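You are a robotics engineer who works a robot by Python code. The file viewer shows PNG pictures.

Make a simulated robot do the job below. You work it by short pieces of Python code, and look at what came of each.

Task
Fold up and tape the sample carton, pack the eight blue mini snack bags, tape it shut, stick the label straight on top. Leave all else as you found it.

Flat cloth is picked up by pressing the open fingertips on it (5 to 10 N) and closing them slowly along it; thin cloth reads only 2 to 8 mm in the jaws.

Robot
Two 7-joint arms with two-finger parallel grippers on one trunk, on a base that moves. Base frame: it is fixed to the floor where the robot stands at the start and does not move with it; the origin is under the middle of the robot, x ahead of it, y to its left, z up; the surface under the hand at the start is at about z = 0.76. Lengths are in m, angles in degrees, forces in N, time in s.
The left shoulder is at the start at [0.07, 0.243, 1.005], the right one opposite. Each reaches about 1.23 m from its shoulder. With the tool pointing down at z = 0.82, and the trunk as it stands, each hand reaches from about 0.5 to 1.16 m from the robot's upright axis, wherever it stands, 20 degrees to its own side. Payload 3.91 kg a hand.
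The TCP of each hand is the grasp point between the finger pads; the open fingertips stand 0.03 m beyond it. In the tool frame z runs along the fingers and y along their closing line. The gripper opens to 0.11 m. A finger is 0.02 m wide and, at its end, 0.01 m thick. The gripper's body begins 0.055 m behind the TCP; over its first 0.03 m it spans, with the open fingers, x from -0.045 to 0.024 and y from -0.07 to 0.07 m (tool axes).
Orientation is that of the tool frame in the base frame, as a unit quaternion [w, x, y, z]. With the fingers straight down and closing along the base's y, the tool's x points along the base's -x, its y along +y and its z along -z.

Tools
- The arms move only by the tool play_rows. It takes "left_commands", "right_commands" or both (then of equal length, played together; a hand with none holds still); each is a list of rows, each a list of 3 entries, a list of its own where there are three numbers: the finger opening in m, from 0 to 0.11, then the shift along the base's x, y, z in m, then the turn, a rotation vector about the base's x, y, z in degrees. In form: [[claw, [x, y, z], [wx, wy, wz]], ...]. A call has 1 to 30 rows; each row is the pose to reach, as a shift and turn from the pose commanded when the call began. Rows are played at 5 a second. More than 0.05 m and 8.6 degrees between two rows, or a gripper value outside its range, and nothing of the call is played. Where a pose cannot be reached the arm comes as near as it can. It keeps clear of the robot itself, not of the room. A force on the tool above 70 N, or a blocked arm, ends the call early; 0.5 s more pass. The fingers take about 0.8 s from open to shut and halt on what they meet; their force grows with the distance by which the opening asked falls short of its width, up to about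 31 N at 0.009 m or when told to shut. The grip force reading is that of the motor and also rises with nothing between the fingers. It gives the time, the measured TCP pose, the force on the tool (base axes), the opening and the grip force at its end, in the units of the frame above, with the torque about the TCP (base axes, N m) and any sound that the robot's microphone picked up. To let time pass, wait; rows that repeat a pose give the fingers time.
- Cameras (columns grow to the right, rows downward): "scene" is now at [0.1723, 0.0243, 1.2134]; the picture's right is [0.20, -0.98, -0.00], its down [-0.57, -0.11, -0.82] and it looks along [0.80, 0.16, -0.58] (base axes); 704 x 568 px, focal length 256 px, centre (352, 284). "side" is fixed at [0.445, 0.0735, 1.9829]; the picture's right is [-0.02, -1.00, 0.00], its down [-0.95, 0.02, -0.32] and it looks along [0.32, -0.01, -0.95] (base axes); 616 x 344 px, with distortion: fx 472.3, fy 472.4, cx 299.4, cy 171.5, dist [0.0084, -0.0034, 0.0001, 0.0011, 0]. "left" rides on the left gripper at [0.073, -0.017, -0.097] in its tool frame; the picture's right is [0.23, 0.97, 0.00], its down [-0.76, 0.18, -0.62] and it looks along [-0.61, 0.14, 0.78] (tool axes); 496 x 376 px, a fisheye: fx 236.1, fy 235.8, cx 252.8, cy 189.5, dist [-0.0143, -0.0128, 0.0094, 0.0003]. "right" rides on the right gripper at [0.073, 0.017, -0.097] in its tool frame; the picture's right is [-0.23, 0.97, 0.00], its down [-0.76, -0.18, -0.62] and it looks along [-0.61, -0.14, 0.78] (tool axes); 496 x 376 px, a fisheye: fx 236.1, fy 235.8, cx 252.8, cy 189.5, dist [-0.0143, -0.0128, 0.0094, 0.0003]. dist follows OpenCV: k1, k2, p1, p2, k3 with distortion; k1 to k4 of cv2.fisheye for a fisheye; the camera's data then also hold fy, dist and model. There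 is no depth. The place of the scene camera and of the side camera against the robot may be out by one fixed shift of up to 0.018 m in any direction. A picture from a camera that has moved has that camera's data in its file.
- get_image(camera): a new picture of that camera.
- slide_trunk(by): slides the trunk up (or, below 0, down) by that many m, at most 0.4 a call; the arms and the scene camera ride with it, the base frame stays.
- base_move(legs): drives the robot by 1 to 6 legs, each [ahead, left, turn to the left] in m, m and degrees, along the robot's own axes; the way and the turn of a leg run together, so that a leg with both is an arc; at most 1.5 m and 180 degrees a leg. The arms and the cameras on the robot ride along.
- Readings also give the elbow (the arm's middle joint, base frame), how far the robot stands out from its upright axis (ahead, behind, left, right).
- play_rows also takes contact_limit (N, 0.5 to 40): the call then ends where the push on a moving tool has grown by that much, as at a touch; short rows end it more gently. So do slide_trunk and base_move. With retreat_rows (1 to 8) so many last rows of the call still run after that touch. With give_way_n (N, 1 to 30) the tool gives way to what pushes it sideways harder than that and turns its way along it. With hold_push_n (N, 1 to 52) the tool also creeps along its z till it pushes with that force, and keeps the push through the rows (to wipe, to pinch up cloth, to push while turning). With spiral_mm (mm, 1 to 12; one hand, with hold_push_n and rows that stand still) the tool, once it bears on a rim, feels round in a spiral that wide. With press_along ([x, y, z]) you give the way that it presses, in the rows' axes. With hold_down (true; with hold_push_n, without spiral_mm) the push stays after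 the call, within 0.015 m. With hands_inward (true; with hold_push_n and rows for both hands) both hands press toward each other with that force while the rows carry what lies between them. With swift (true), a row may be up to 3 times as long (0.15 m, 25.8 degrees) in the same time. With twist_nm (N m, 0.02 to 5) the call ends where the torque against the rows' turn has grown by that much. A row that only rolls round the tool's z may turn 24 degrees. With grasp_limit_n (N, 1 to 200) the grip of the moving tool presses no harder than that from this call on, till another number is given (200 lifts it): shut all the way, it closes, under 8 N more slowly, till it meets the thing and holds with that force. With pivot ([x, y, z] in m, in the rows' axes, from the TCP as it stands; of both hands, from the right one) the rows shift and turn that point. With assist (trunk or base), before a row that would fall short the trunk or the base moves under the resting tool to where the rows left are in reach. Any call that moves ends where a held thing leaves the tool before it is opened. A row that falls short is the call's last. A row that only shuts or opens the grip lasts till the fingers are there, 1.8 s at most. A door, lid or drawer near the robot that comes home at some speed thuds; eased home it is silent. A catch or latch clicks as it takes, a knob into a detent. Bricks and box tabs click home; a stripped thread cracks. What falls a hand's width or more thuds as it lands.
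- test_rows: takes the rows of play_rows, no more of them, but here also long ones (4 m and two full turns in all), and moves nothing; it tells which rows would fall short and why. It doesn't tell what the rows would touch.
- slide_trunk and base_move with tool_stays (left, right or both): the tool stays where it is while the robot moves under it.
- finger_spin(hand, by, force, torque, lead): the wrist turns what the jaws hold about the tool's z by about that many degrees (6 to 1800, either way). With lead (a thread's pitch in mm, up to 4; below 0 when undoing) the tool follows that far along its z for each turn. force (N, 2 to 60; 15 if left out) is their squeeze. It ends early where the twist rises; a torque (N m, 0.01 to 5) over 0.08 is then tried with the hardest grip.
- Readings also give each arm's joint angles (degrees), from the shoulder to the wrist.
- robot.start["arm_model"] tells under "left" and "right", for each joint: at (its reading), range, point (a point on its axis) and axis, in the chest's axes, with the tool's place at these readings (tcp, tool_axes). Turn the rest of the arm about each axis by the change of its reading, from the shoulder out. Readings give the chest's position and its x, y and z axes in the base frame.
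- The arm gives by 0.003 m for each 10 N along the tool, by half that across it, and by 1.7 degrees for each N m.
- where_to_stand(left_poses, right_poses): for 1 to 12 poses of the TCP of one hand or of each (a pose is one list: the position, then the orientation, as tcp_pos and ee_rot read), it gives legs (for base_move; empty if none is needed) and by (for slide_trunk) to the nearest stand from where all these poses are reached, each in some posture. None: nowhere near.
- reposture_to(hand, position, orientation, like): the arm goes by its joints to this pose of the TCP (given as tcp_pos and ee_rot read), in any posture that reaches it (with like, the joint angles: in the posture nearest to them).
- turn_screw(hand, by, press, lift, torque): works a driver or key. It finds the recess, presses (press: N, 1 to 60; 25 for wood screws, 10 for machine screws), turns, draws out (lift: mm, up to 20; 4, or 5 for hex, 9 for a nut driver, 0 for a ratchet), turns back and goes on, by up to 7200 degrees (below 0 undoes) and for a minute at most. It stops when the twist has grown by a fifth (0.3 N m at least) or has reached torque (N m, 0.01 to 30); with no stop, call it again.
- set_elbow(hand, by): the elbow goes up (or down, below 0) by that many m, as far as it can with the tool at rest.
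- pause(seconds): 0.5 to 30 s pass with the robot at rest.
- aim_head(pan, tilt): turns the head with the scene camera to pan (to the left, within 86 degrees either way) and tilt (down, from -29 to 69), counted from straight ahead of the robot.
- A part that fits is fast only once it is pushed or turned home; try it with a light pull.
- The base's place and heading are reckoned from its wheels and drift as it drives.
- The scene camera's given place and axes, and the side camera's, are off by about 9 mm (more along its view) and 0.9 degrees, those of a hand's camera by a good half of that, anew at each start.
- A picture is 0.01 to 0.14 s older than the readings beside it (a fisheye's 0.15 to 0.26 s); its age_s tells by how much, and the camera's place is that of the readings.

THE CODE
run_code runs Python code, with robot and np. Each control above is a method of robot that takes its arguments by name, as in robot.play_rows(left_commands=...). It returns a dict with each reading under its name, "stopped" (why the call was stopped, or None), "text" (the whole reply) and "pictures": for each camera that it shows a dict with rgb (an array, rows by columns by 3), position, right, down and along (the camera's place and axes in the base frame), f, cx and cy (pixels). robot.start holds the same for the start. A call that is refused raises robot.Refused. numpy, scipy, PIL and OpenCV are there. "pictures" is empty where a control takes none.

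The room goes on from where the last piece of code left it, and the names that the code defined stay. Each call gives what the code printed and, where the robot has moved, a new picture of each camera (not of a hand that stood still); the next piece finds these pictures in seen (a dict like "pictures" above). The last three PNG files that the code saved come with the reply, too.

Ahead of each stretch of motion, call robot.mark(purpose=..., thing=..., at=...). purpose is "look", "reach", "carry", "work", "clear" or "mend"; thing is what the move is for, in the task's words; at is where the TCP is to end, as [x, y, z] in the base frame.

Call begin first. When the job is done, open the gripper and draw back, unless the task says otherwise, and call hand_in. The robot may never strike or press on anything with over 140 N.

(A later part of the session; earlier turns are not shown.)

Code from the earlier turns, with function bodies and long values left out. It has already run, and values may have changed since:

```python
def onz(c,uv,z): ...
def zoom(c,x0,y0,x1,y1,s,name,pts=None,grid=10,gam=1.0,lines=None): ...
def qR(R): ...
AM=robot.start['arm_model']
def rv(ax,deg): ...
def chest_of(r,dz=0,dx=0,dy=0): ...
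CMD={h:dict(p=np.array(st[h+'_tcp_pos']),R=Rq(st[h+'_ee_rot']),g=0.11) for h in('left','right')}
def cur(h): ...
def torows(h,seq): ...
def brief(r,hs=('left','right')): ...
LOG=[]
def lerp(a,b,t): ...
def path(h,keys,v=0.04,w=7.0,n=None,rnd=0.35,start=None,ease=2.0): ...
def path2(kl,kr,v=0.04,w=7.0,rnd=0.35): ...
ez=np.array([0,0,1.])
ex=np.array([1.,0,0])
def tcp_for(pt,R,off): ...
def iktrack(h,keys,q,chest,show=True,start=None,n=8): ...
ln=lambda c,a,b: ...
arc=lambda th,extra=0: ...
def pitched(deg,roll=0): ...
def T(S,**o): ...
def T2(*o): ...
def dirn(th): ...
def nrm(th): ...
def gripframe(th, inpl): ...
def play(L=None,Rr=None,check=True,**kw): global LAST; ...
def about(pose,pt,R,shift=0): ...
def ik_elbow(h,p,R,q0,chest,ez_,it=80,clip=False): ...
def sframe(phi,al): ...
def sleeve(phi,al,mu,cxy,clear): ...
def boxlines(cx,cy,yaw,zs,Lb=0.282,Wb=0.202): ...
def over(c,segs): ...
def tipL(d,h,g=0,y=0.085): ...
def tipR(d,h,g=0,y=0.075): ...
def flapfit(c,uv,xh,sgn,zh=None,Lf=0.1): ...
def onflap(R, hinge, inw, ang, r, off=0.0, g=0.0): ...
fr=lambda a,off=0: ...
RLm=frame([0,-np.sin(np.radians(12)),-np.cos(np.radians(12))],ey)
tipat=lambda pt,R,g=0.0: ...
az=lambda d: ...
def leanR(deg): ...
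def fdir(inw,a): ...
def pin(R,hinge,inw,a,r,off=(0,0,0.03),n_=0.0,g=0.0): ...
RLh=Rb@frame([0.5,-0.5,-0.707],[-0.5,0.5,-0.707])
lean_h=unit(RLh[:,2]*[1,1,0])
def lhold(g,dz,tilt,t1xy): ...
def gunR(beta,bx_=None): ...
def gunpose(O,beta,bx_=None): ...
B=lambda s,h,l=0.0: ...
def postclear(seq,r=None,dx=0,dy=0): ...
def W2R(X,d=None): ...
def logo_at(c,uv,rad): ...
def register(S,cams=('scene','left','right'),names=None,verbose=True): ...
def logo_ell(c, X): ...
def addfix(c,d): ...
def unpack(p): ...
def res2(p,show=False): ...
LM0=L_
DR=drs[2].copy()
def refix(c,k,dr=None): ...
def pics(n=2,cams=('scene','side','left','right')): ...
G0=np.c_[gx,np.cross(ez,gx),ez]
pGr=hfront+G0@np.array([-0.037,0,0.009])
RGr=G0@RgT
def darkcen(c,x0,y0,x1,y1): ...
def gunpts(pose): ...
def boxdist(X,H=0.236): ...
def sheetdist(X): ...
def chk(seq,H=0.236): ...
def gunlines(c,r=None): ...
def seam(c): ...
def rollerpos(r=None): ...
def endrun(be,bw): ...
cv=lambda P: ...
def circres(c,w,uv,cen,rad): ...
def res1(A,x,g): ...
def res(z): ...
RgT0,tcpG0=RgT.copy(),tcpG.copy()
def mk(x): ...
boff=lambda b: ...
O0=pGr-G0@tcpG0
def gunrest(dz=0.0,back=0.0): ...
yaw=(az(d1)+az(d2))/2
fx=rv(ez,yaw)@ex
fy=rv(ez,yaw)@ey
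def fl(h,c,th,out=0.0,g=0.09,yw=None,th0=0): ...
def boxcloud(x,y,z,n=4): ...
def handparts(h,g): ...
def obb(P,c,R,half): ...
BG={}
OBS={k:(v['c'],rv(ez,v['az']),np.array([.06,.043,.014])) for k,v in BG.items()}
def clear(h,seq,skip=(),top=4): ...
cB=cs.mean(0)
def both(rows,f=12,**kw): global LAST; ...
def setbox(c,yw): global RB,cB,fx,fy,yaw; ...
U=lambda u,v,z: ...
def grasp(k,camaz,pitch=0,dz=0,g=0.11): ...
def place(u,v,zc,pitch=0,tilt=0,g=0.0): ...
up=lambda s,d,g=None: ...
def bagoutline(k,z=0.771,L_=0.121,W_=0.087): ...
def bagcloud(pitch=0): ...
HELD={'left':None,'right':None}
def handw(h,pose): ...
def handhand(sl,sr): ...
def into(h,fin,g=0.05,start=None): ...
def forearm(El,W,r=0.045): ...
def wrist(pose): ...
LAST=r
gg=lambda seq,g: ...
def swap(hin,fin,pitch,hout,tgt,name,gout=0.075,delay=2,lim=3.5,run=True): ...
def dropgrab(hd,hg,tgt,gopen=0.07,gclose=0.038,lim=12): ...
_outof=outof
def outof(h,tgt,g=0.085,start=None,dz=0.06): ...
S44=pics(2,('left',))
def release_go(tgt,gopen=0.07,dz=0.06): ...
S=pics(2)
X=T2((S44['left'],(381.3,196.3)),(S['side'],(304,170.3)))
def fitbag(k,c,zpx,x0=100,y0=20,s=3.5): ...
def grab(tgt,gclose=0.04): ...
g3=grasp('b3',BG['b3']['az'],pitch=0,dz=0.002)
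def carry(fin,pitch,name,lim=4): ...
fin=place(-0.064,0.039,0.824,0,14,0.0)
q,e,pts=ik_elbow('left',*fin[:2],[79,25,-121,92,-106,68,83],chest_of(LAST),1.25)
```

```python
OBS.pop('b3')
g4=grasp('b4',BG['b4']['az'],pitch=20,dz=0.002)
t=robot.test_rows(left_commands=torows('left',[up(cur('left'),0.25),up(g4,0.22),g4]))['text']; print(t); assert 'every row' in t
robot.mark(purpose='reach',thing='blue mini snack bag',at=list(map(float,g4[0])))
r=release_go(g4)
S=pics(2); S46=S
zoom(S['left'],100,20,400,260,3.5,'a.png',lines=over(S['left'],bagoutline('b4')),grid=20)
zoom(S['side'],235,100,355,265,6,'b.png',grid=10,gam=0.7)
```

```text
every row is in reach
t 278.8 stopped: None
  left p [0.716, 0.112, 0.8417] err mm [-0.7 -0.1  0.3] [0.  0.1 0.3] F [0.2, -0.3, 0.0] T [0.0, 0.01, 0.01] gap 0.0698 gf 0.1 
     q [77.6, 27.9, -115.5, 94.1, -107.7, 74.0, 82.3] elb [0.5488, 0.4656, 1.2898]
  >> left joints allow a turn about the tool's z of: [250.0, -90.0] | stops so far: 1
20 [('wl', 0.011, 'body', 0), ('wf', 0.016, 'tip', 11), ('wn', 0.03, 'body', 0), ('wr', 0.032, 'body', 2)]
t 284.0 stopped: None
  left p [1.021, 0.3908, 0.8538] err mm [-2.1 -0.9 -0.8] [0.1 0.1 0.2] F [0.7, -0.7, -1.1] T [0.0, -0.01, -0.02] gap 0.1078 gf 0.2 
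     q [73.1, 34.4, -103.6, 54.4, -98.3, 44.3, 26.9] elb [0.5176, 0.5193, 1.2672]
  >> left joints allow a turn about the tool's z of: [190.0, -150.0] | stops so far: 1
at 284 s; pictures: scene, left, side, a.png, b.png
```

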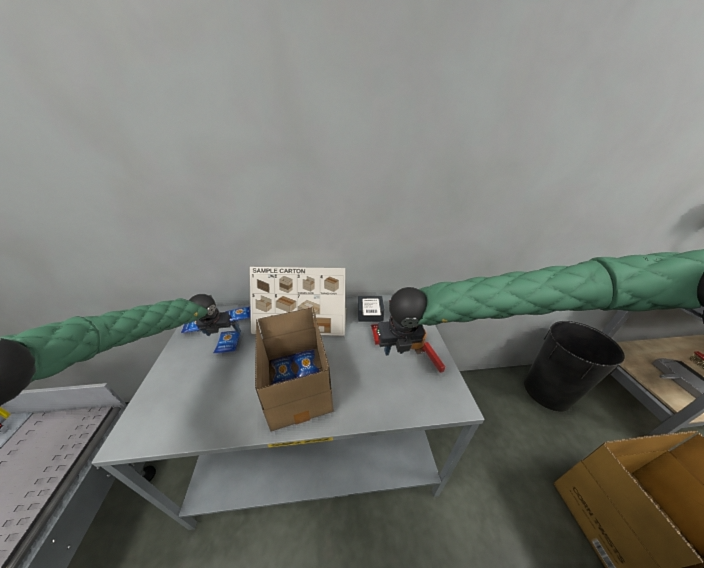

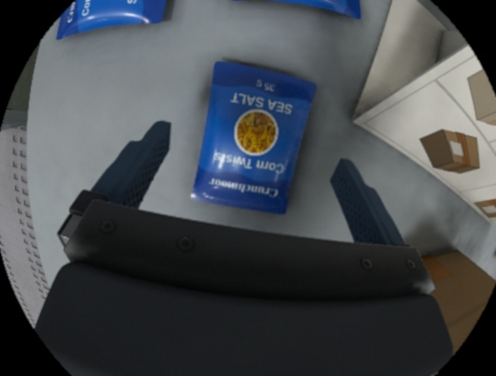

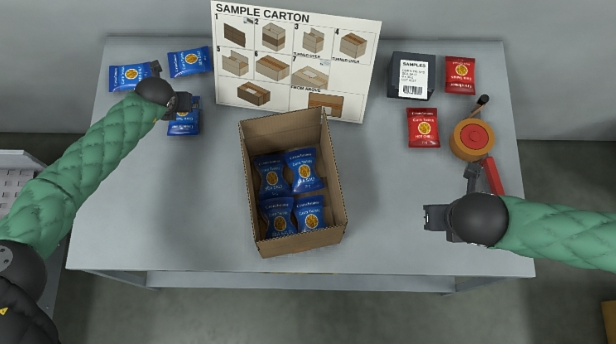

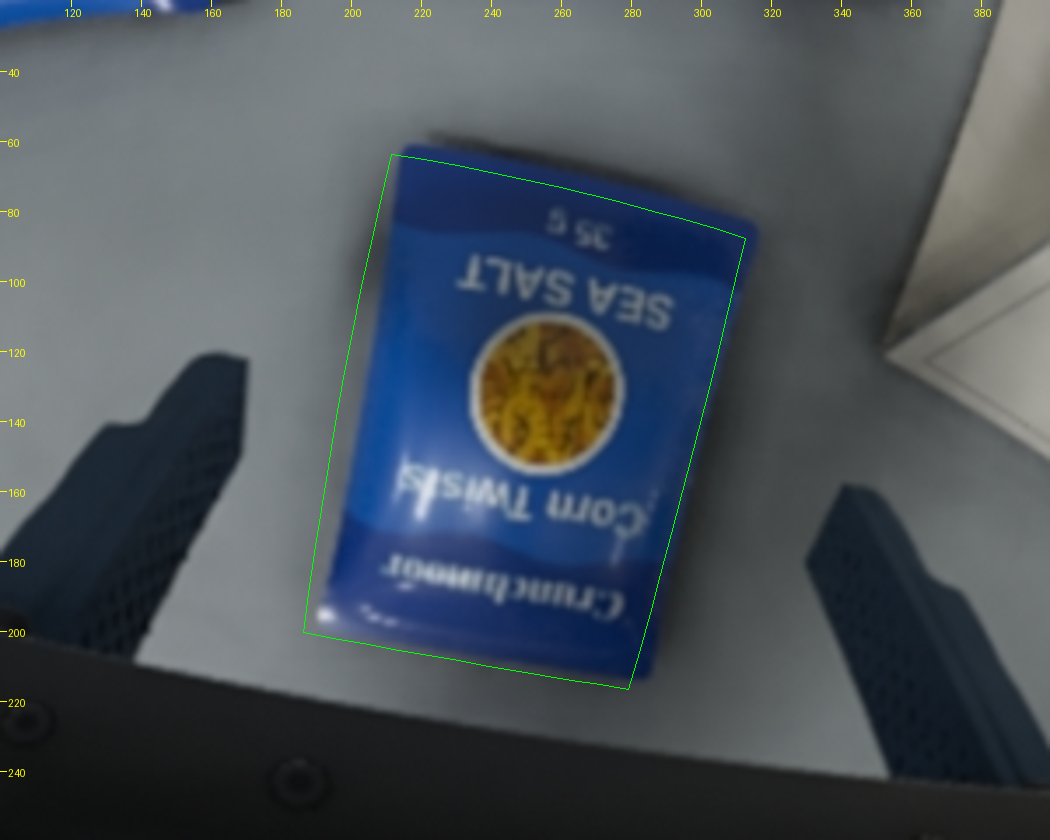

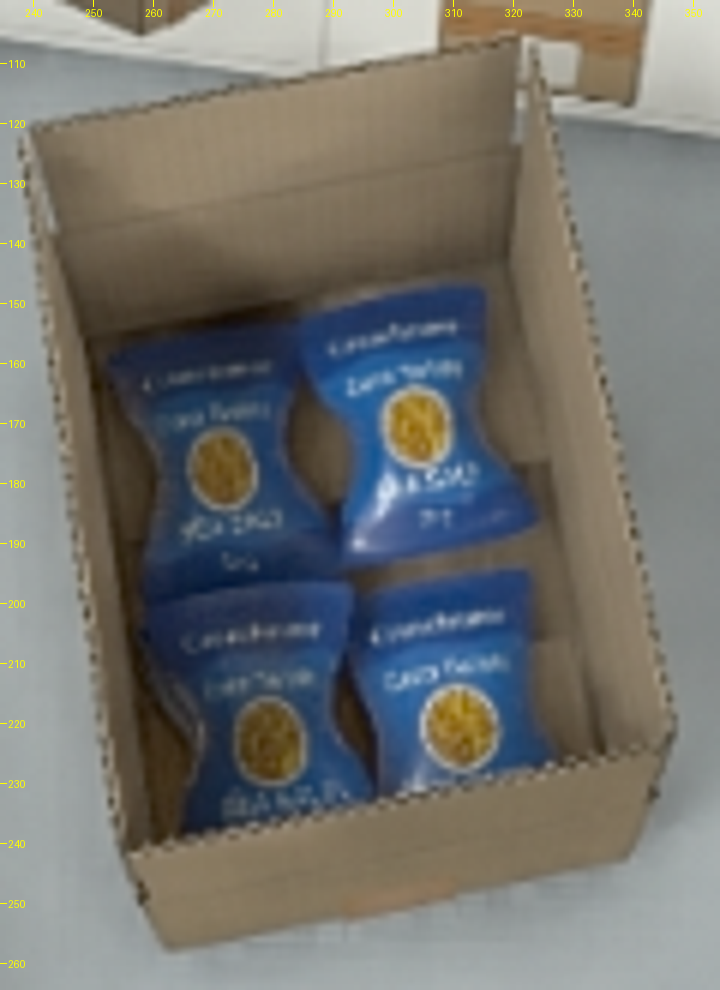

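```python
fitbag('b4',S['left'],[(403,143),(760,225),(650,680),(315,622)])
g4=grasp('b4',BG['b4']['az'],pitch=20,dz=0.002)
r=grab(g4); assert r['left_gripper_force']>1.2
fin=place(0.064,-0.039,0.825,20,-14,0.0)
q,e,pts=ik_elbow('left',*fin[:2],[79,25,-121,92,-106,68,83],chest_of(LAST),1.26); print(pts[3],forearm(pts[3],pts[5]),q.round(0))
assert forearm(pts[3],pts[5])>0.01
r=carry(fin,20,'b4')
```

```text
b4 [ 0.0037 -0.0032  0.    ] 0.6370018822422026 0.12128041373383462 0.08878343706527597
t 286.8 stopped: None
  left p [1.0262, 0.3862, 0.793] err mm [-0.6 -2.2 -1.6] [0.1 0.1 0.3] F [-0.7, -0.3, -0.1] T [0.0, 0.0, 0.0] gap 0.0409 gf 2.9 
     q [69.1, 29.6, -103.6, 45.3, -95.6, 40.9, 23.1] elb [0.5256, 0.4775, 1.2275]
  >> left joints allow a turn about the tool's z of: [190.0, -150.0] | stops so far: 1
[0.5454 0.4693 1.26  ] 0.020108187023505628 [  73.   29. -109.   86. -125.   45.   87.]
21 [('wr', 0.007, 'body', 20), ('wf', 0.012, 'bag', 20), ('wl', 0.033, 'body', 17), ('sheet', 0.045, '', 0)] 0.209
t 292.0 stopped: None
  left p [0.8467, 0.0598, 0.8433] err mm [ 1.1 -2.3 -2.2] [0.1 0.2 0.1] F [0.0, 0.6, 0.4] T [-0.03, 0.03, 0.01] gap 0.0335 gf 2.9 
     q [72.6, 29.5, -107.3, 87.1, -126.5, 46.4, 86.7] elb [0.5357, 0.4767, 1.253]
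  >> left joints allow a turn about the tool's z of: [280.0, -130.0] | stops so far: 1
forearm 0.01865008001314697
at 292 s; pictures: scene, left, side
```

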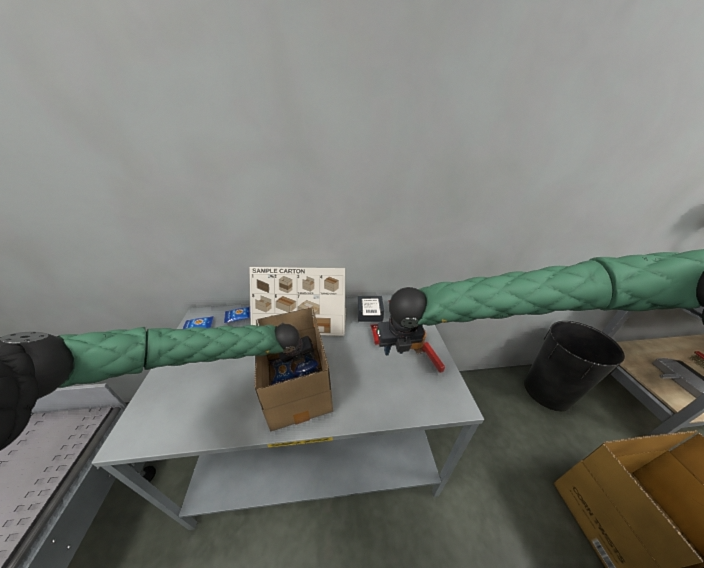

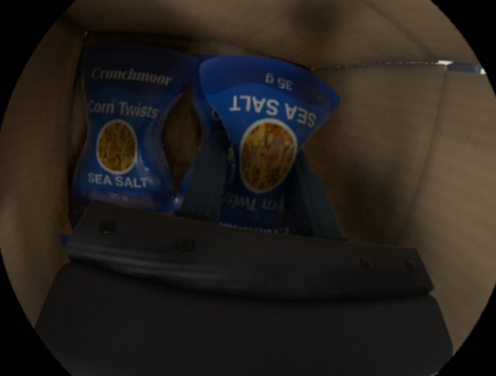

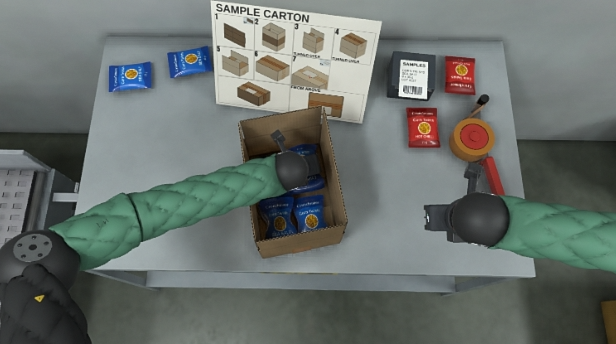

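```python
g5=grasp('b5',BG['b5']['az']+180,pitch=20,dz=0.002); g6=grasp('b6',BG['b6']['az']+180,pitch=0,dz=0.002)
cp,cR_=chest_of(LAST); ShL=cp+cR_@np.array(AM['left']['point'][1]); ShR=cp+cR_@np.array(AM['right']['point'][1]); print(ShL,ShR)
for dx in(0.14,0.17,0.2,0.22):
    for dz in(0,-0.1,-0.2): print(dx,dz,[round(np.linalg.norm(wrist(g)-ShL-[dx,0,dz]),3) for g in(g5,g6)])
print(robot.where_to_stand(left_poses=[list(map(float,np.r_[g[0],qR(g[1])])) for g in(g5,g6)])['text'])
print(np.round(RLm,3),np.round(RLh,3),lean_h)
# taping poses on the new top
oT=U(-0.141,0,0.896); Bt=lambda s,h,l=0:oT+fx*s+ez*h+fy*l
def gp0(O,b): 
    G=gunR(b,fx); return (np.array(O)+G@tcpG0,G@RgT0,0.0)
for dx in(0.0,0.1,0.15,0.2):
    for dz in(0.08,0,-0.1): print(dx,dz,[round(np.linalg.norm(wrist(g)-ShR-[dx,0,dz]),3) for g in(gp0(Bt(.295,-.05),100),gp0(Bt(.14,.012),60),gp0(Bt(-.015,.012),45),gp0(Bt(-.015,.012),55),gp0(Bt(-.013,-.06),45),(pGr,RGr,0))])
```

```text
[0.0778 0.2387 1.4111] [ 0.0775 -0.2462  1.4096]
0.14 0 [np.float64(1.07), np.float64(1.085)]
0.14 -0.1 [np.float64(1.033), np.float64(1.05)]
0.14 -0.2 [np.float64(1.005), np.float64(1.023)]
0.17 0 [np.float64(1.044), np.float64(1.058)]
0.17 -0.1 [np.float64(1.006), np.float64(1.022)]
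0.17 -0.2 [np.float64(0.977), np.float64(0.994)]
0.2 0 [np.float64(1.018), np.float64(1.031)]
0.2 -0.1 [np.float64(0.979), np.float64(0.994)]
0.2 -0.2 [np.float64(0.949), np.float64(0.966)]
0.22 0 [np.float64(1.0), np.float64(1.013)]
0.22 -0.1 [np.float64(0.961), np.float64(0.975)]
0.22 -0.2 [np.float64(0.93), np.float64(0.946)]
legs: [[0.3, 0.075, 0.0], [0.0, 0.0, -15.0]]
by: -0.1
[[ 0.     1.     0.   ]
 [ 0.978  0.    -0.208]
 [-0.208  0.    -0.978]] [[-0.566  0.599  0.566]
 [ 0.423  0.801 -0.423]
 [-0.707  0.    -0.707]] [ 0.801  -0.5986 -0.    ]
0.0 0.08 [np.float64(1.044), np.float64(0.684), np.float64(0.52), np.float64(0.536), np.float64(0.57), np.float64(0.87)]
0.0 0 [np.float64(1.021), np.float64(0.654), np.float64(0.472), np.float64(0.494), np.float64(0.516), np.float64(0.822)]
0.0 -0.1 [np.float64(1.0), np.float64(0.628), np.float64(0.425), np.float64(0.457), np.float64(0.459), np.float64(0.771)]
0.1 0.08 [np.float64(0.952), np.float64(0.598), np.float64(0.453), np.float64(0.462), np.float64(0.51), np.float64(0.798)]
0.1 0 [np.float64(0.927), np.float64(0.564), np.float64(0.397), np.float64(0.413), np.float64(0.448), np.float64(0.746)]
0.1 -0.1 [np.float64(0.904), np.float64(0.534), np.float64(0.34), np.float64(0.368), np.float64(0.381), np.float64(0.689)]
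0.15 0.08 [np.float64(0.907), np.float64(0.558), np.float64(0.424), np.float64(0.428), np.float64(0.485), np.float64(0.765)]
0.15 0 [np.float64(0.88), np.float64(0.52), np.float64(0.364), np.float64(0.375), np.float64(0.419), np.float64(0.711)]
0.15 -0.1 [np.float64(0.856), np.float64(0.487), np.float64(0.301), np.float64(0.325), np.float64(0.346), np.float64(0.65)]
0.2 0.08 [np.float64(0.862), np.float64(0.518), np.float64(0.4), np.float64(0.399), np.float64(0.463), np.float64(0.734)]
0.2 0 [np.float64(0.834), np.float64(0.478), np.float64(0.335), np.float64(0.341), np.float64(0.394), np.float64(0.677)]
0.2 -0.1 [np.float64(0.809), np.float64(0.442), np.float64(0.266), np.float64(0.285), np.float64(0.315), np.float64(0.613)]
at 293 s; pictures: scene, side
```

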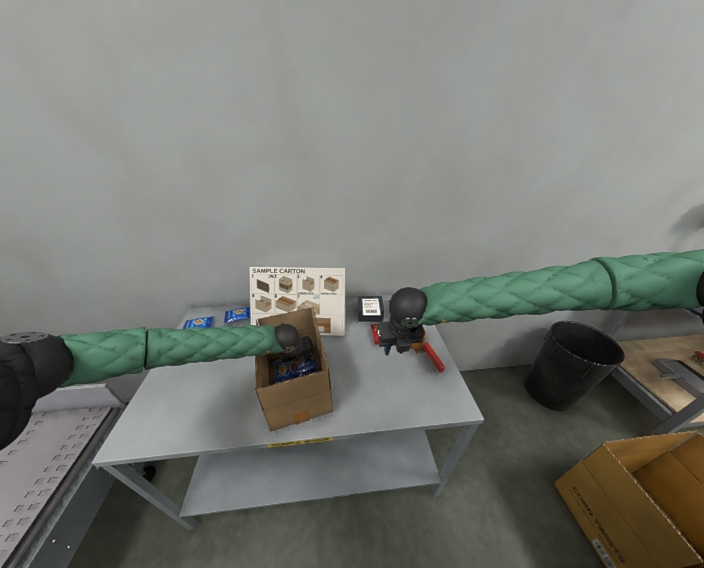

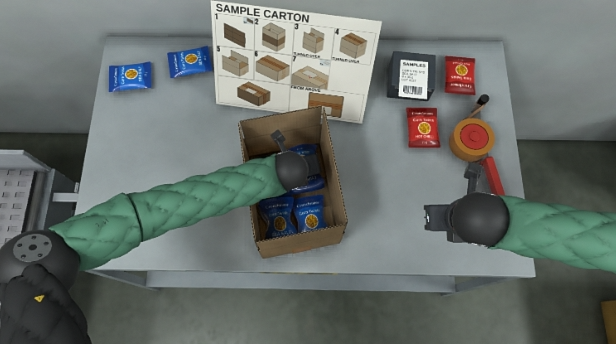

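```python
OBS.pop('b4')
DX=0.22
pre=(g5[0]-ex*DX+ez*0.02,g5[1],0.11)
robot.mark(purpose='reach',thing='blue mini snack bag',at=list(map(float,g5[0])))
r=release_go(pre,dz=0.07)
assert not r.get('bad')
def drive(d):
    global LAST
    b0=np.array(LAST['robot x, y, heading']); r=robot.base_move(legs=[[d,0,0]]); LAST=r; LOG.append(r['text']); brief(r,['left','right']); b1=np.array(r['robot x, y, heading']); print(b0,b1,r['stands out'])
    Rz=rv(ez,b1[2]-b0[2])
    for h in('left','right'):
        CMD[h]['p']=np.array(r[h+'_tcp_pos']); CMD[h]['R']=Rz@CMD[h]['R']
    return r
r=drive(DX)
S=pics(2); S47=S
print(LM0)
d=register(S,names=['r1','r2','b5','b6'])
```

```text
t 293.3 stopped: None
  left p [0.8454, 0.0605, 0.8421] err mm [-0.2 -1.6 -1.4] [ 0.  -0.4  0.2] F [0.4, 0.2, 0.4] T [0.01, -0.01, -0.02] gap 0.0699 gf 0.2 
     q [72.3, 29.5, -107.3, 87.1, -127.5, 46.2, 87.3] elb [0.5345, 0.478, 1.2492]
  >> left joints allow a turn about the tool's z of: [280.0, -130.0] | stops so far: 1
21 [('wr', 0.009, 'body', 0), ('wf', 0.018, 'cam', 0), ('wl', 0.031, 'body', 2), ('wn', 0.077, 'ball', 0)]
t 299.0 stopped: None
  left p [0.939, 0.5456, 0.8858] err mm [ 1.3 -2.   1.2] [-0.  -0.2  0.2] F [-0.5, 0.8, -0.3] T [0.02, 0.03, 0.02] gap 0.1096 gf 0.0 
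     q [75.0, 40.7, -103.8, 56.0, -106.3, 71.9, 118.7] elb [0.4904, 0.5671, 1.2907]
  >> left joints allow a turn about the tool's z of: [290.0, -50.0] | stops so far: 1
t 302.3 stopped: None
  left p [1.1555, 0.548, 0.8855] err mm [217.8   0.4   0.9] [ 0.1 -0.2  0.4] F [0.5, 0.4, -0.3] T [-0.01, 0.03, 0.0] gap 0.1096 gf 0.2 
     q [75.0, 40.8, -103.8, 56.1, -106.3, 71.9, 118.7] elb [0.7067, 0.5722, 1.2904]
  right p [0.8781, -0.2151, 1.0604] err mm [218.1   4.9   0.4] [-0.1  0.2 -0.1] F [-0.6, 0.0, 0.3] T [-0.02, -0.03, -0.02] gap 0.0309 gf 0.0 
     q [90.3, 54.0, -110.5, 124.8, -117.5, 69.5, 77.7] elb [0.643, -0.6574, 1.3982]
  >> stops so far: 1
[ 0.0011 -0.0028  0.2   ] [0.2201 0.0011 0.1   ] [1.007, 0.27, 0.655, 0.747]
{'b1': array([0.7373, 0.416 , 0.7848]), 'b2': array([0.7584, 0.56  , 0.7859]), 'b3': array([0.9227, 0.5616, 0.7851]), 'b4': array([1.0418, 0.3895, 0.7845]), 'b5': array([1.1618, 0.545 , 0.785 ]), 'b6': array([1.2085, 0.3751, 0.785 ]), 'b7': array([ 0.6509, -0.3263,  0.7855]), 'b8': array([ 0.7987, -0.2674,  0.7854]), 'r1': array([ 0.9721, -0.28  ,  0.7862]), 'r2': array([ 1.1508, -0.4057,  0.7859])}
scene r1 [-0.7 -0. ]; scene b5 [-0.  -0.7]; scene b6 [-0.2 -0.2]; left b5 [-0.  -0.2]; right r1 [0.7 0. ]; 
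reg [-0.0026  0.0055 -0.2104]
at 302 s; pictures: scene, right, left, side
```

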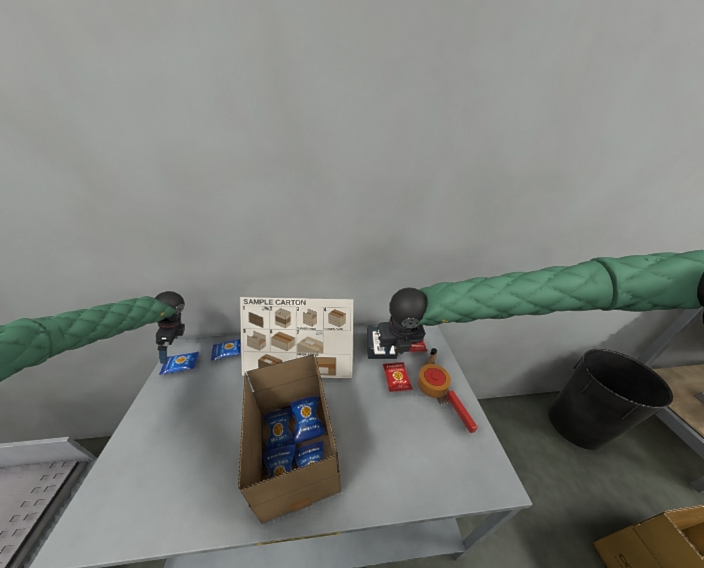

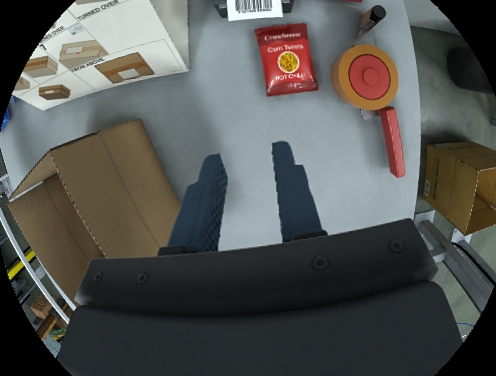

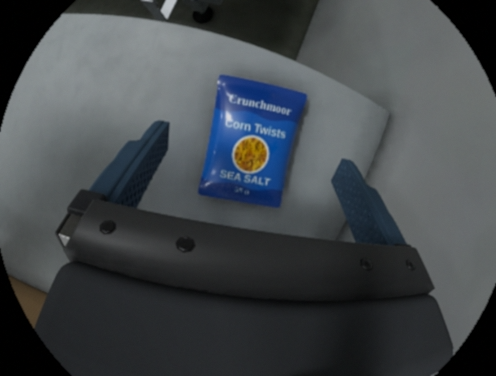

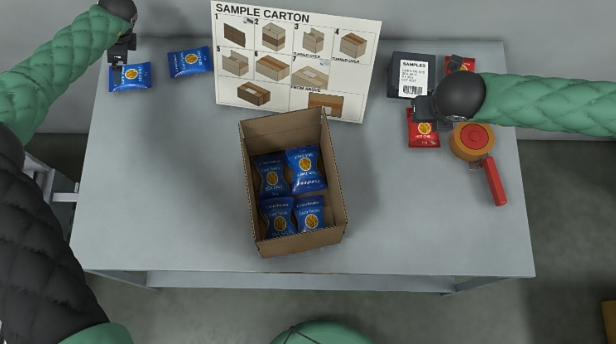

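```python
def setDR(d):
    global DR,O0,G0
    old=DR.copy(); Rz=rv(ez,d[2]-old[2]); mv=lambda X:Rz@(np.array(X)-[old[0],old[1],0])+[d[0],d[1],0]
    for k in OBS: OBS[k]=(mv(OBS[k][0]),Rz@OBS[k][1],OBS[k][2])
    for k in BG: BG[k]['c']=mv(BG[k]['c']); BG[k]['az']+=d[2]-old[2]
    O0=mv(O0); G0=Rz@G0; setbox(mv(cB),yaw+d[2]-old[2]); DR=np.array(d); print(cB,yaw)
setDR(d)
S=pics(2); S47=S
print(onz(S46['side'],np.array([(10,132),(60,133),(560,141),(610,141)]),0.0), onz(S['side'],np.array([(104,37),(503,41)]),0.758))
zoom(S['left'],100,20,400,260,3.5,'a.png',lines=over(S['left'],bagoutline('b5')),grid=20)
zoom(S['scene'],140,280,480,530,3.3,'b.png',grid=20,lines=over(S['scene'],boxlines(cB[0],cB[1],yaw,[0.758,0.892,0.995],0.282,0.204)))
zoom(S['right'],0,0,320,130,3.5,'c.png',grid=20)
```

```text
[0.7837 0.0878 0.    ] 8.068753502480101
[[ 1.3375  1.3823  0.    ]
 [ 1.3274  1.1533  0.    ]
 [ 1.2365 -1.111  -0.    ]
 [ 1.2313 -1.3339  0.    ]] [[ 1.3053  0.6493  0.758 ]
 [ 1.2572 -0.5535  0.758 ]]
at 302 s; pictures: a.png, b.png, c.png
```

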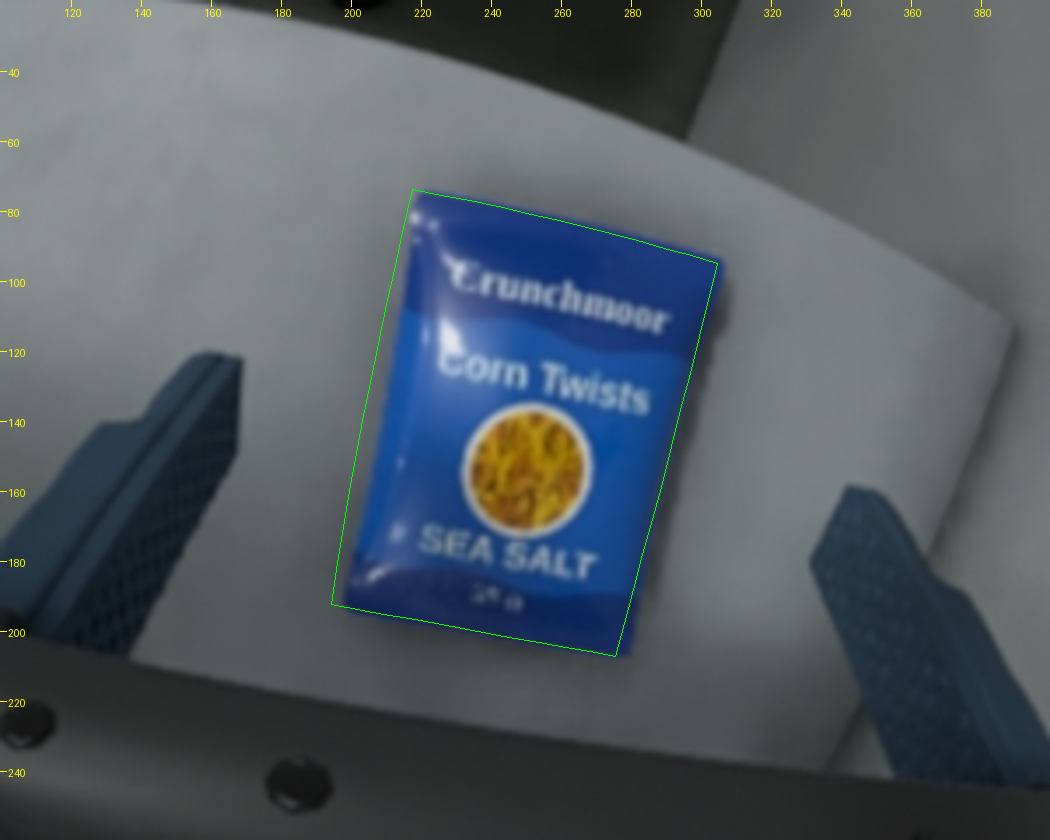

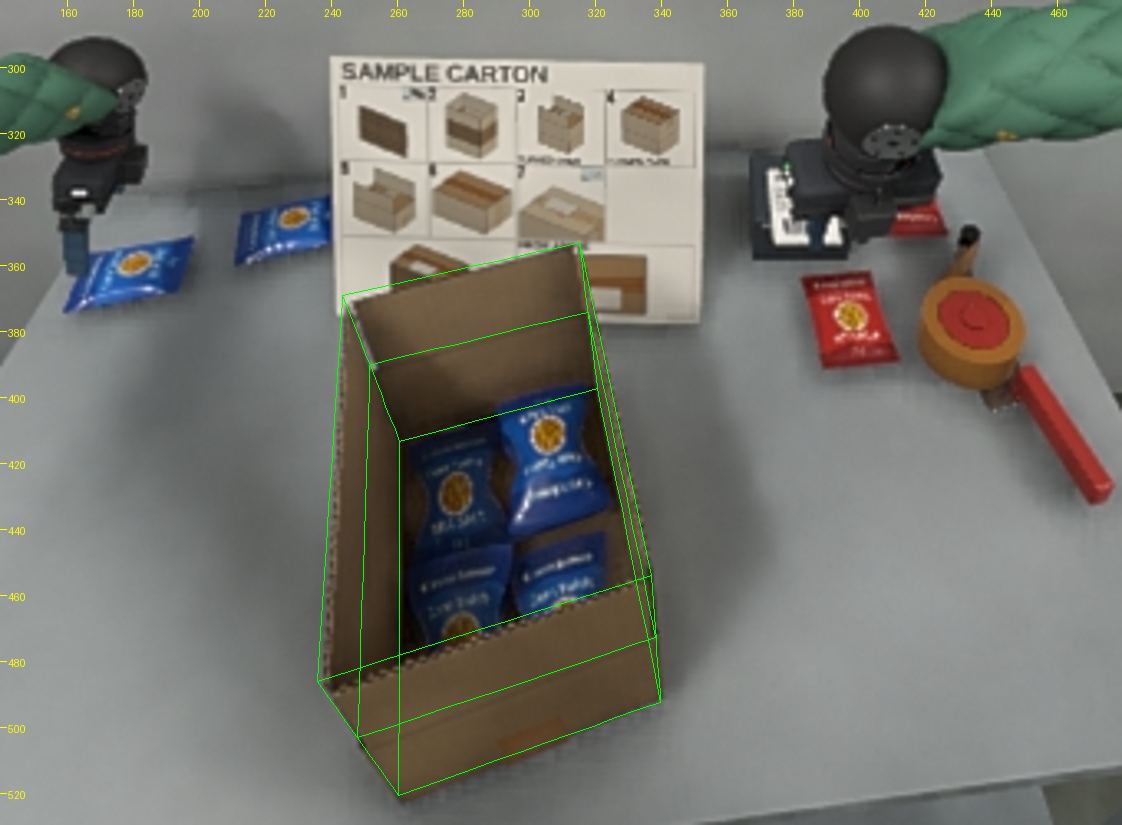

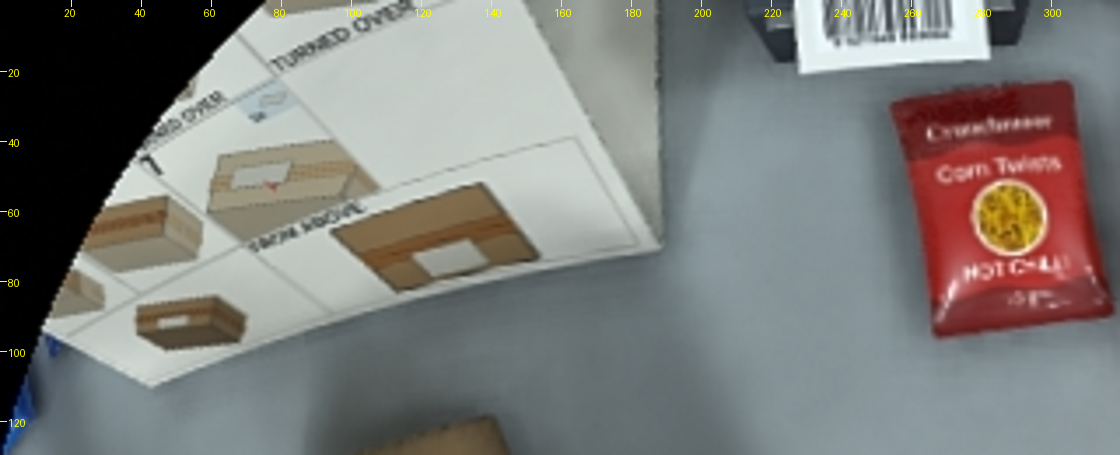

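```python
OBS['wall']=(np.array([1.2805+0.1,0,1.0]),rv(ez,-2.3),np.array([.1,2,1.0]))
fitbag('b5',S['left'],[(421,191),(724,260),(630,655),(344,606)])
g5=grasp('b5',BG['b5']['az']+180,pitch=20,dz=0.002)
print(clear('left',[g5],skip=('b5',)))
r=grab(g5); assert r['left_gripper_force']>1.2
fin=place(0.064,0.039,0.825,20,14,0.0)
r=carry(fin,20,'b5')
```

```text
b5 [0.003 0.001 0.   ] 1.0355175333207427 0.12120099093882049 0.08714189169580329
[('table', 0.005, 'tip', 0), ('wall', 0.065, 'body', 0), ('b6', 0.066, 'body', 0), ('sheet', 0.148, '', 0)]
t 305.0 stopped: None
  left p [1.1622, 0.5472, 0.7956] err mm [ 0.8 -0.2  1. ] [-0.  -0.   0.5] F [0.7, 0.1, 0.6] T [-0.01, -0.02, 0.03] gap 0.0409 gf 3.2 
     q [68.3, 33.8, -102.7, 42.6, -105.1, 66.5, 115.0] elb [0.723, 0.513, 1.2325]
  >> left joints allow a turn about the tool's z of: [280.0, -60.0] | stops so far: 1
25 [('wl', 0.007, 'body', 24), ('wf', 0.012, 'bag', 24), ('wr', 0.033, 'body', 21), ('b6', 0.051, 'bag', 0)] 0.168
t 311.0 stopped: None
  left p [0.8335, 0.1304, 0.8464] err mm [-1.2  1.2  0.9] [-0.3 -0.   0.5] F [0.5, 1.1, -0.3] T [-0.02, -0.01, -0.02] gap 0.0252 gf 3.3 
     q [75.4, 33.2, -119.9, 113.5, -137.8, 79.5, 103.3] elb [0.7397, 0.5116, 1.2733]
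  >> left joints allow a turn about the tool's z of: [290.0, -100.0] | stops so far: 1
forearm 0.028946862597760012
at 311 s; pictures: scene, left, side
```

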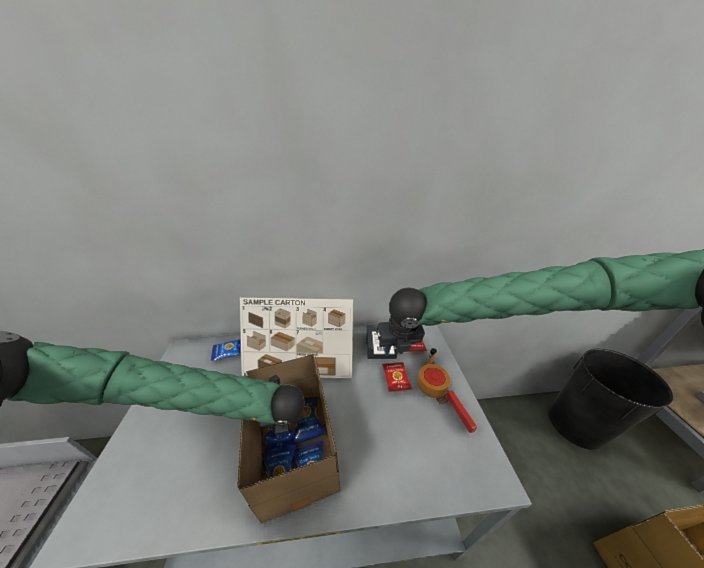

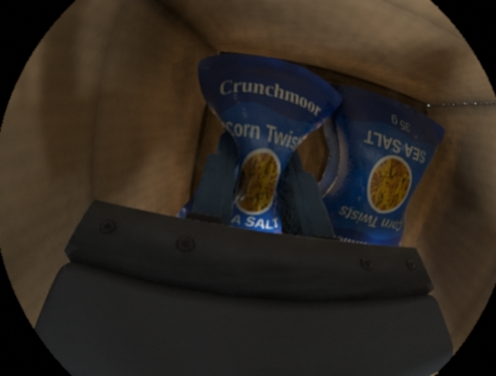

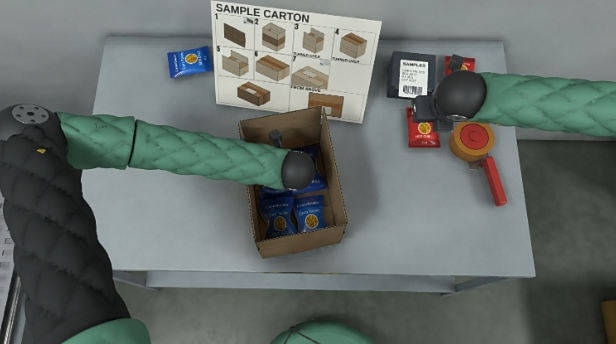

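```python
OBS.pop('b5')
Rs=rv(ez,-10.4); OBS['stand']=(np.array([1.038,0.0935,0.889])+Rs@ex*0.12,Rs,np.array([0.12,0.213,0.132]))
g6=grasp('b6',BG['b6']['az']+180,pitch=0,dz=0.002)
HELD['left']=None; c=cur('left')
ks=_outof('left',g6,0.07); ks=ks[:2]+[(np.array([1.0,0.36,1.07]),lerp(c,g6,0.6)[1],0.10),(np.array([1.17,0.41,0.94]),g6[1],0.11),up(g6,0.06)]
so=path('left',ks,rnd=0.4,start=up(c,-0.002,0.07)); co=clear('left',so+[g6],skip=('table','b6'),top=6); print(len(so),co)
t=robot.test_rows(left_commands=torows('left',so+[g6]))['text']; print(t); assert 'every row' in t and co[0][1]>0.002
robot.mark(purpose='reach',thing='blue mini snack bag',at=list(map(float,g6[0])))
r=play(L=[up(c,-0.002,0.07)],check=False,grasp_limit_n=200)
r=play(L=so)
S=pics(2); S48=S
zoom(S['left'],100,20,400,260,3.5,'a.png',lines=over(S['left'],bagoutline('b6')),grid=20)
```

```text
24 [('wl', 0.009, 'body', 0), ('wf', 0.018, 'cam', 0), ('wall', 0.018, 'body', 23), ('stand', 0.022, 'tip', 14), ('wr', 0.031, 'body', 2), ('sheet', 0.051, '', 24)]
every row is in reach
t 311.8 stopped: None
  left p [0.8338, 0.1295, 0.8441] err mm [-0.9  0.3  0.6] [-0.3  0.1  0.5] F [-0.5, 0.0, 0.3] T [-0.01, -0.03, 0.02] gap 0.07 gf 0.0 
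     q [75.1, 33.1, -119.9, 113.2, -137.8, 79.4, 103.2] elb [0.7407, 0.5121, 1.274]
  >> left joints allow a turn about the tool's z of: [290.0, -100.0] | stops so far: 1
t 317.1 stopped: None
  left p [1.2052, 0.3845, 0.8514] err mm [ 0.5  1.  -2.1] [0.2 0.  0.7] F [-0.1, 0.2, -0.1] T [0.03, -0.01, -0.01] gap 0.11 gf 0.0 
     q [70.6, 30.7, -96.2, 47.3, -92.0, 66.4, 118.2] elb [0.745, 0.4882, 1.2502]
  >> left joints allow a turn about the tool's z of: [280.0, -50.0] | stops so far: 1
at 317 s; pictures: scene, left, side, a.png
```

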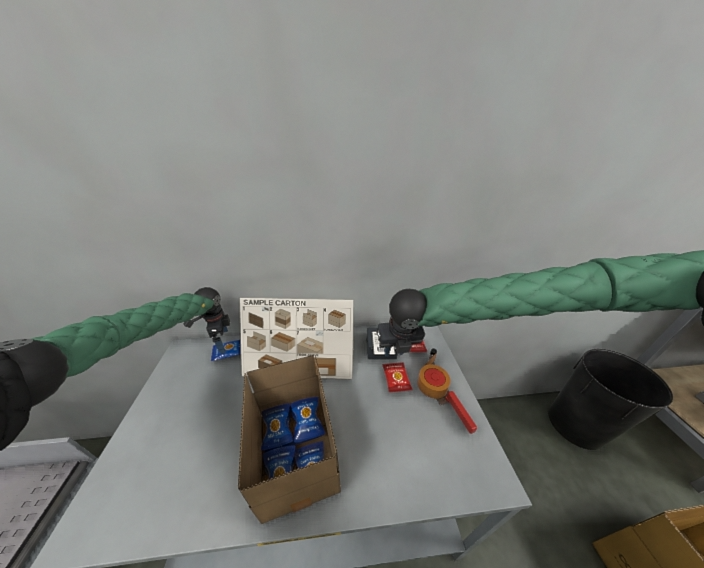

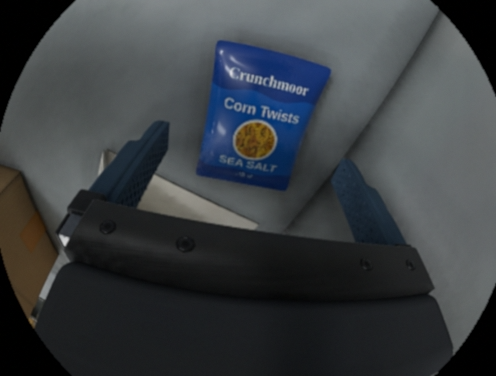

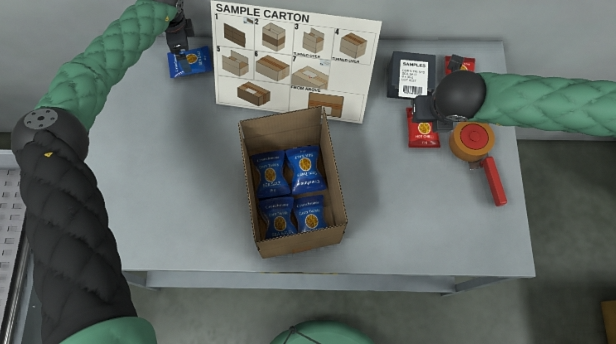

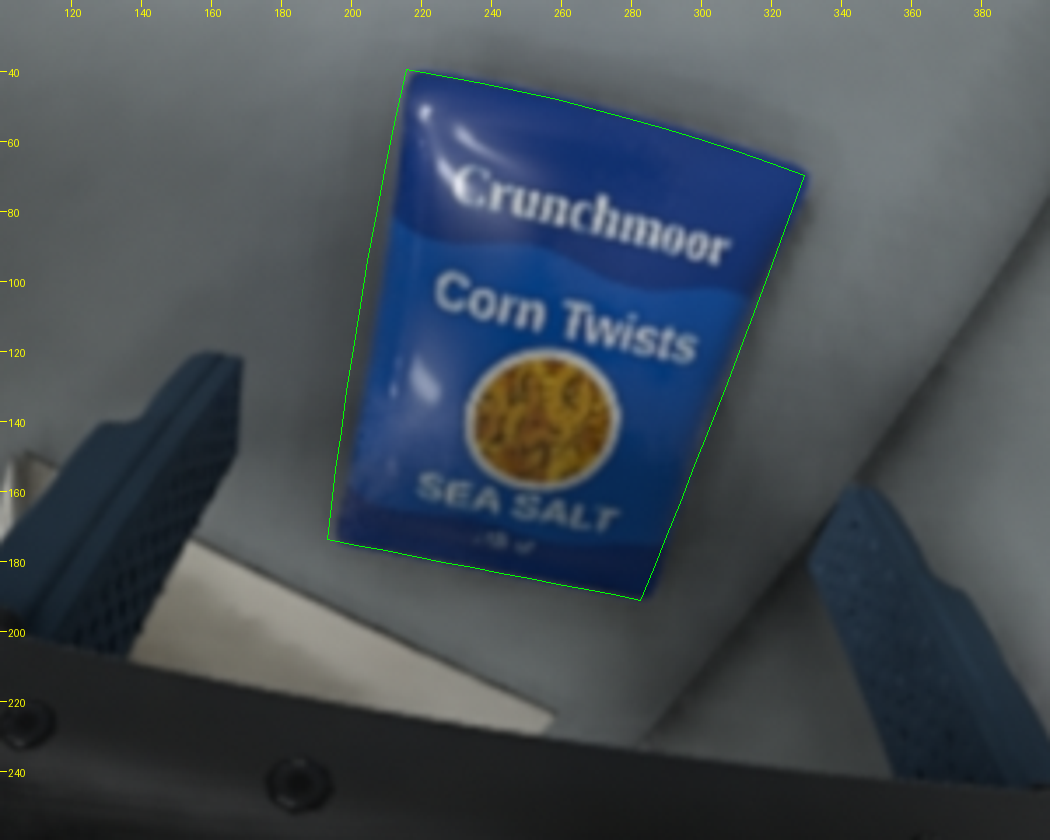

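```python
fin=place(-0.064,-0.039,0.825,0,-14,0.0)
q,e,pts=ik_elbow('left',*fin[:2],[75,33,-119,113,-130,79,100],chest_of(LAST),1.24); print(pts[3],forearm(pts[3],pts[5]),q.round(0))
assert forearm(pts[3],pts[5])>0.01
g6b=(g6[0]+[0.0005,0,0.001],g6[1],0.11)
r=grab(g6b); assert r['left_gripper_force']>1.2
HELD['left']=0; c=up(cur('left'),0,0.0)
ks=into('left',fin,0.0); ks=[(c[0]+[-0.005,0.012,0.06],c[1],0.0),(np.array([1.12,0.43,0.97]),lerp(c,fin,0.15)[1],0.0),(np.array([0.92,0.33,1.075]),lerp(c,fin,0.6)[1],0.0)]+ks[2:]
si=path('left',ks,start=c,rnd=0.4); ci=clear('left',gg(si,0.035),skip=('b6','table'),top=6); hh=handhand(si,[cur('right')]); print(len(si),ci,hh)
assert ci[0][1]>0.005 and hh>0.09
robot.mark(purpose='carry',thing='blue mini snack bag',at=list(map(float,fin[0])))
r=play(L=si,grasp_limit_n=4); print('forearm',forearm(np.array(LAST['left_elbow']),wrist(cur('left'))))
```

```text
[0.7114 0.5444 1.24  ] 0.021363647979554506 [  69.   38. -115.  119. -129.   54.  103.]
t 320.0 stopped: None
  left p [1.2041, 0.3844, 0.7943] err mm [-1.1  0.9 -0.2] [0.2 0.  0.4] F [-0.2, -0.4, 0.7] T [0.01, -0.06, 0.01] gap 0.0404 gf 2.9 
     q [66.9, 26.5, -95.5, 38.8, -91.3, 63.5, 113.9] elb [0.752, 0.4511, 1.2165]
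  >> left joints allow a turn about the tool's z of: [280.0, -60.0] | stops so far: 1
27 [('wr', 0.009, 'body', 26), ('wn', 0.011, 'bag', 26), ('wall', 0.019, 'body', 0), ('stand', 0.022, 'bag', 7), ('wl', 0.034, 'body', 23), ('sheet', 0.046, '', 2)] 0.172
t 326.0 stopped: None
  left p [0.7242, 0.0461, 0.8437] err mm [-1.   1.1 -0.7] [0.  0.3 0.7] F [-0.4, 0.6, -0.2] T [-0.02, 0.0, -0.03] gap 0.0304 gf 2.9 
     q [63.6, 39.6, -108.3, 120.3, -129.7, 58.6, 99.6] elb [0.6757, 0.5591, 1.2099]
  >> left joints allow a turn about the tool's z of: [300.0, -130.0] | stops so far: 1
forearm 0.016568598904690368
at 326 s; pictures: scene, left, side
```

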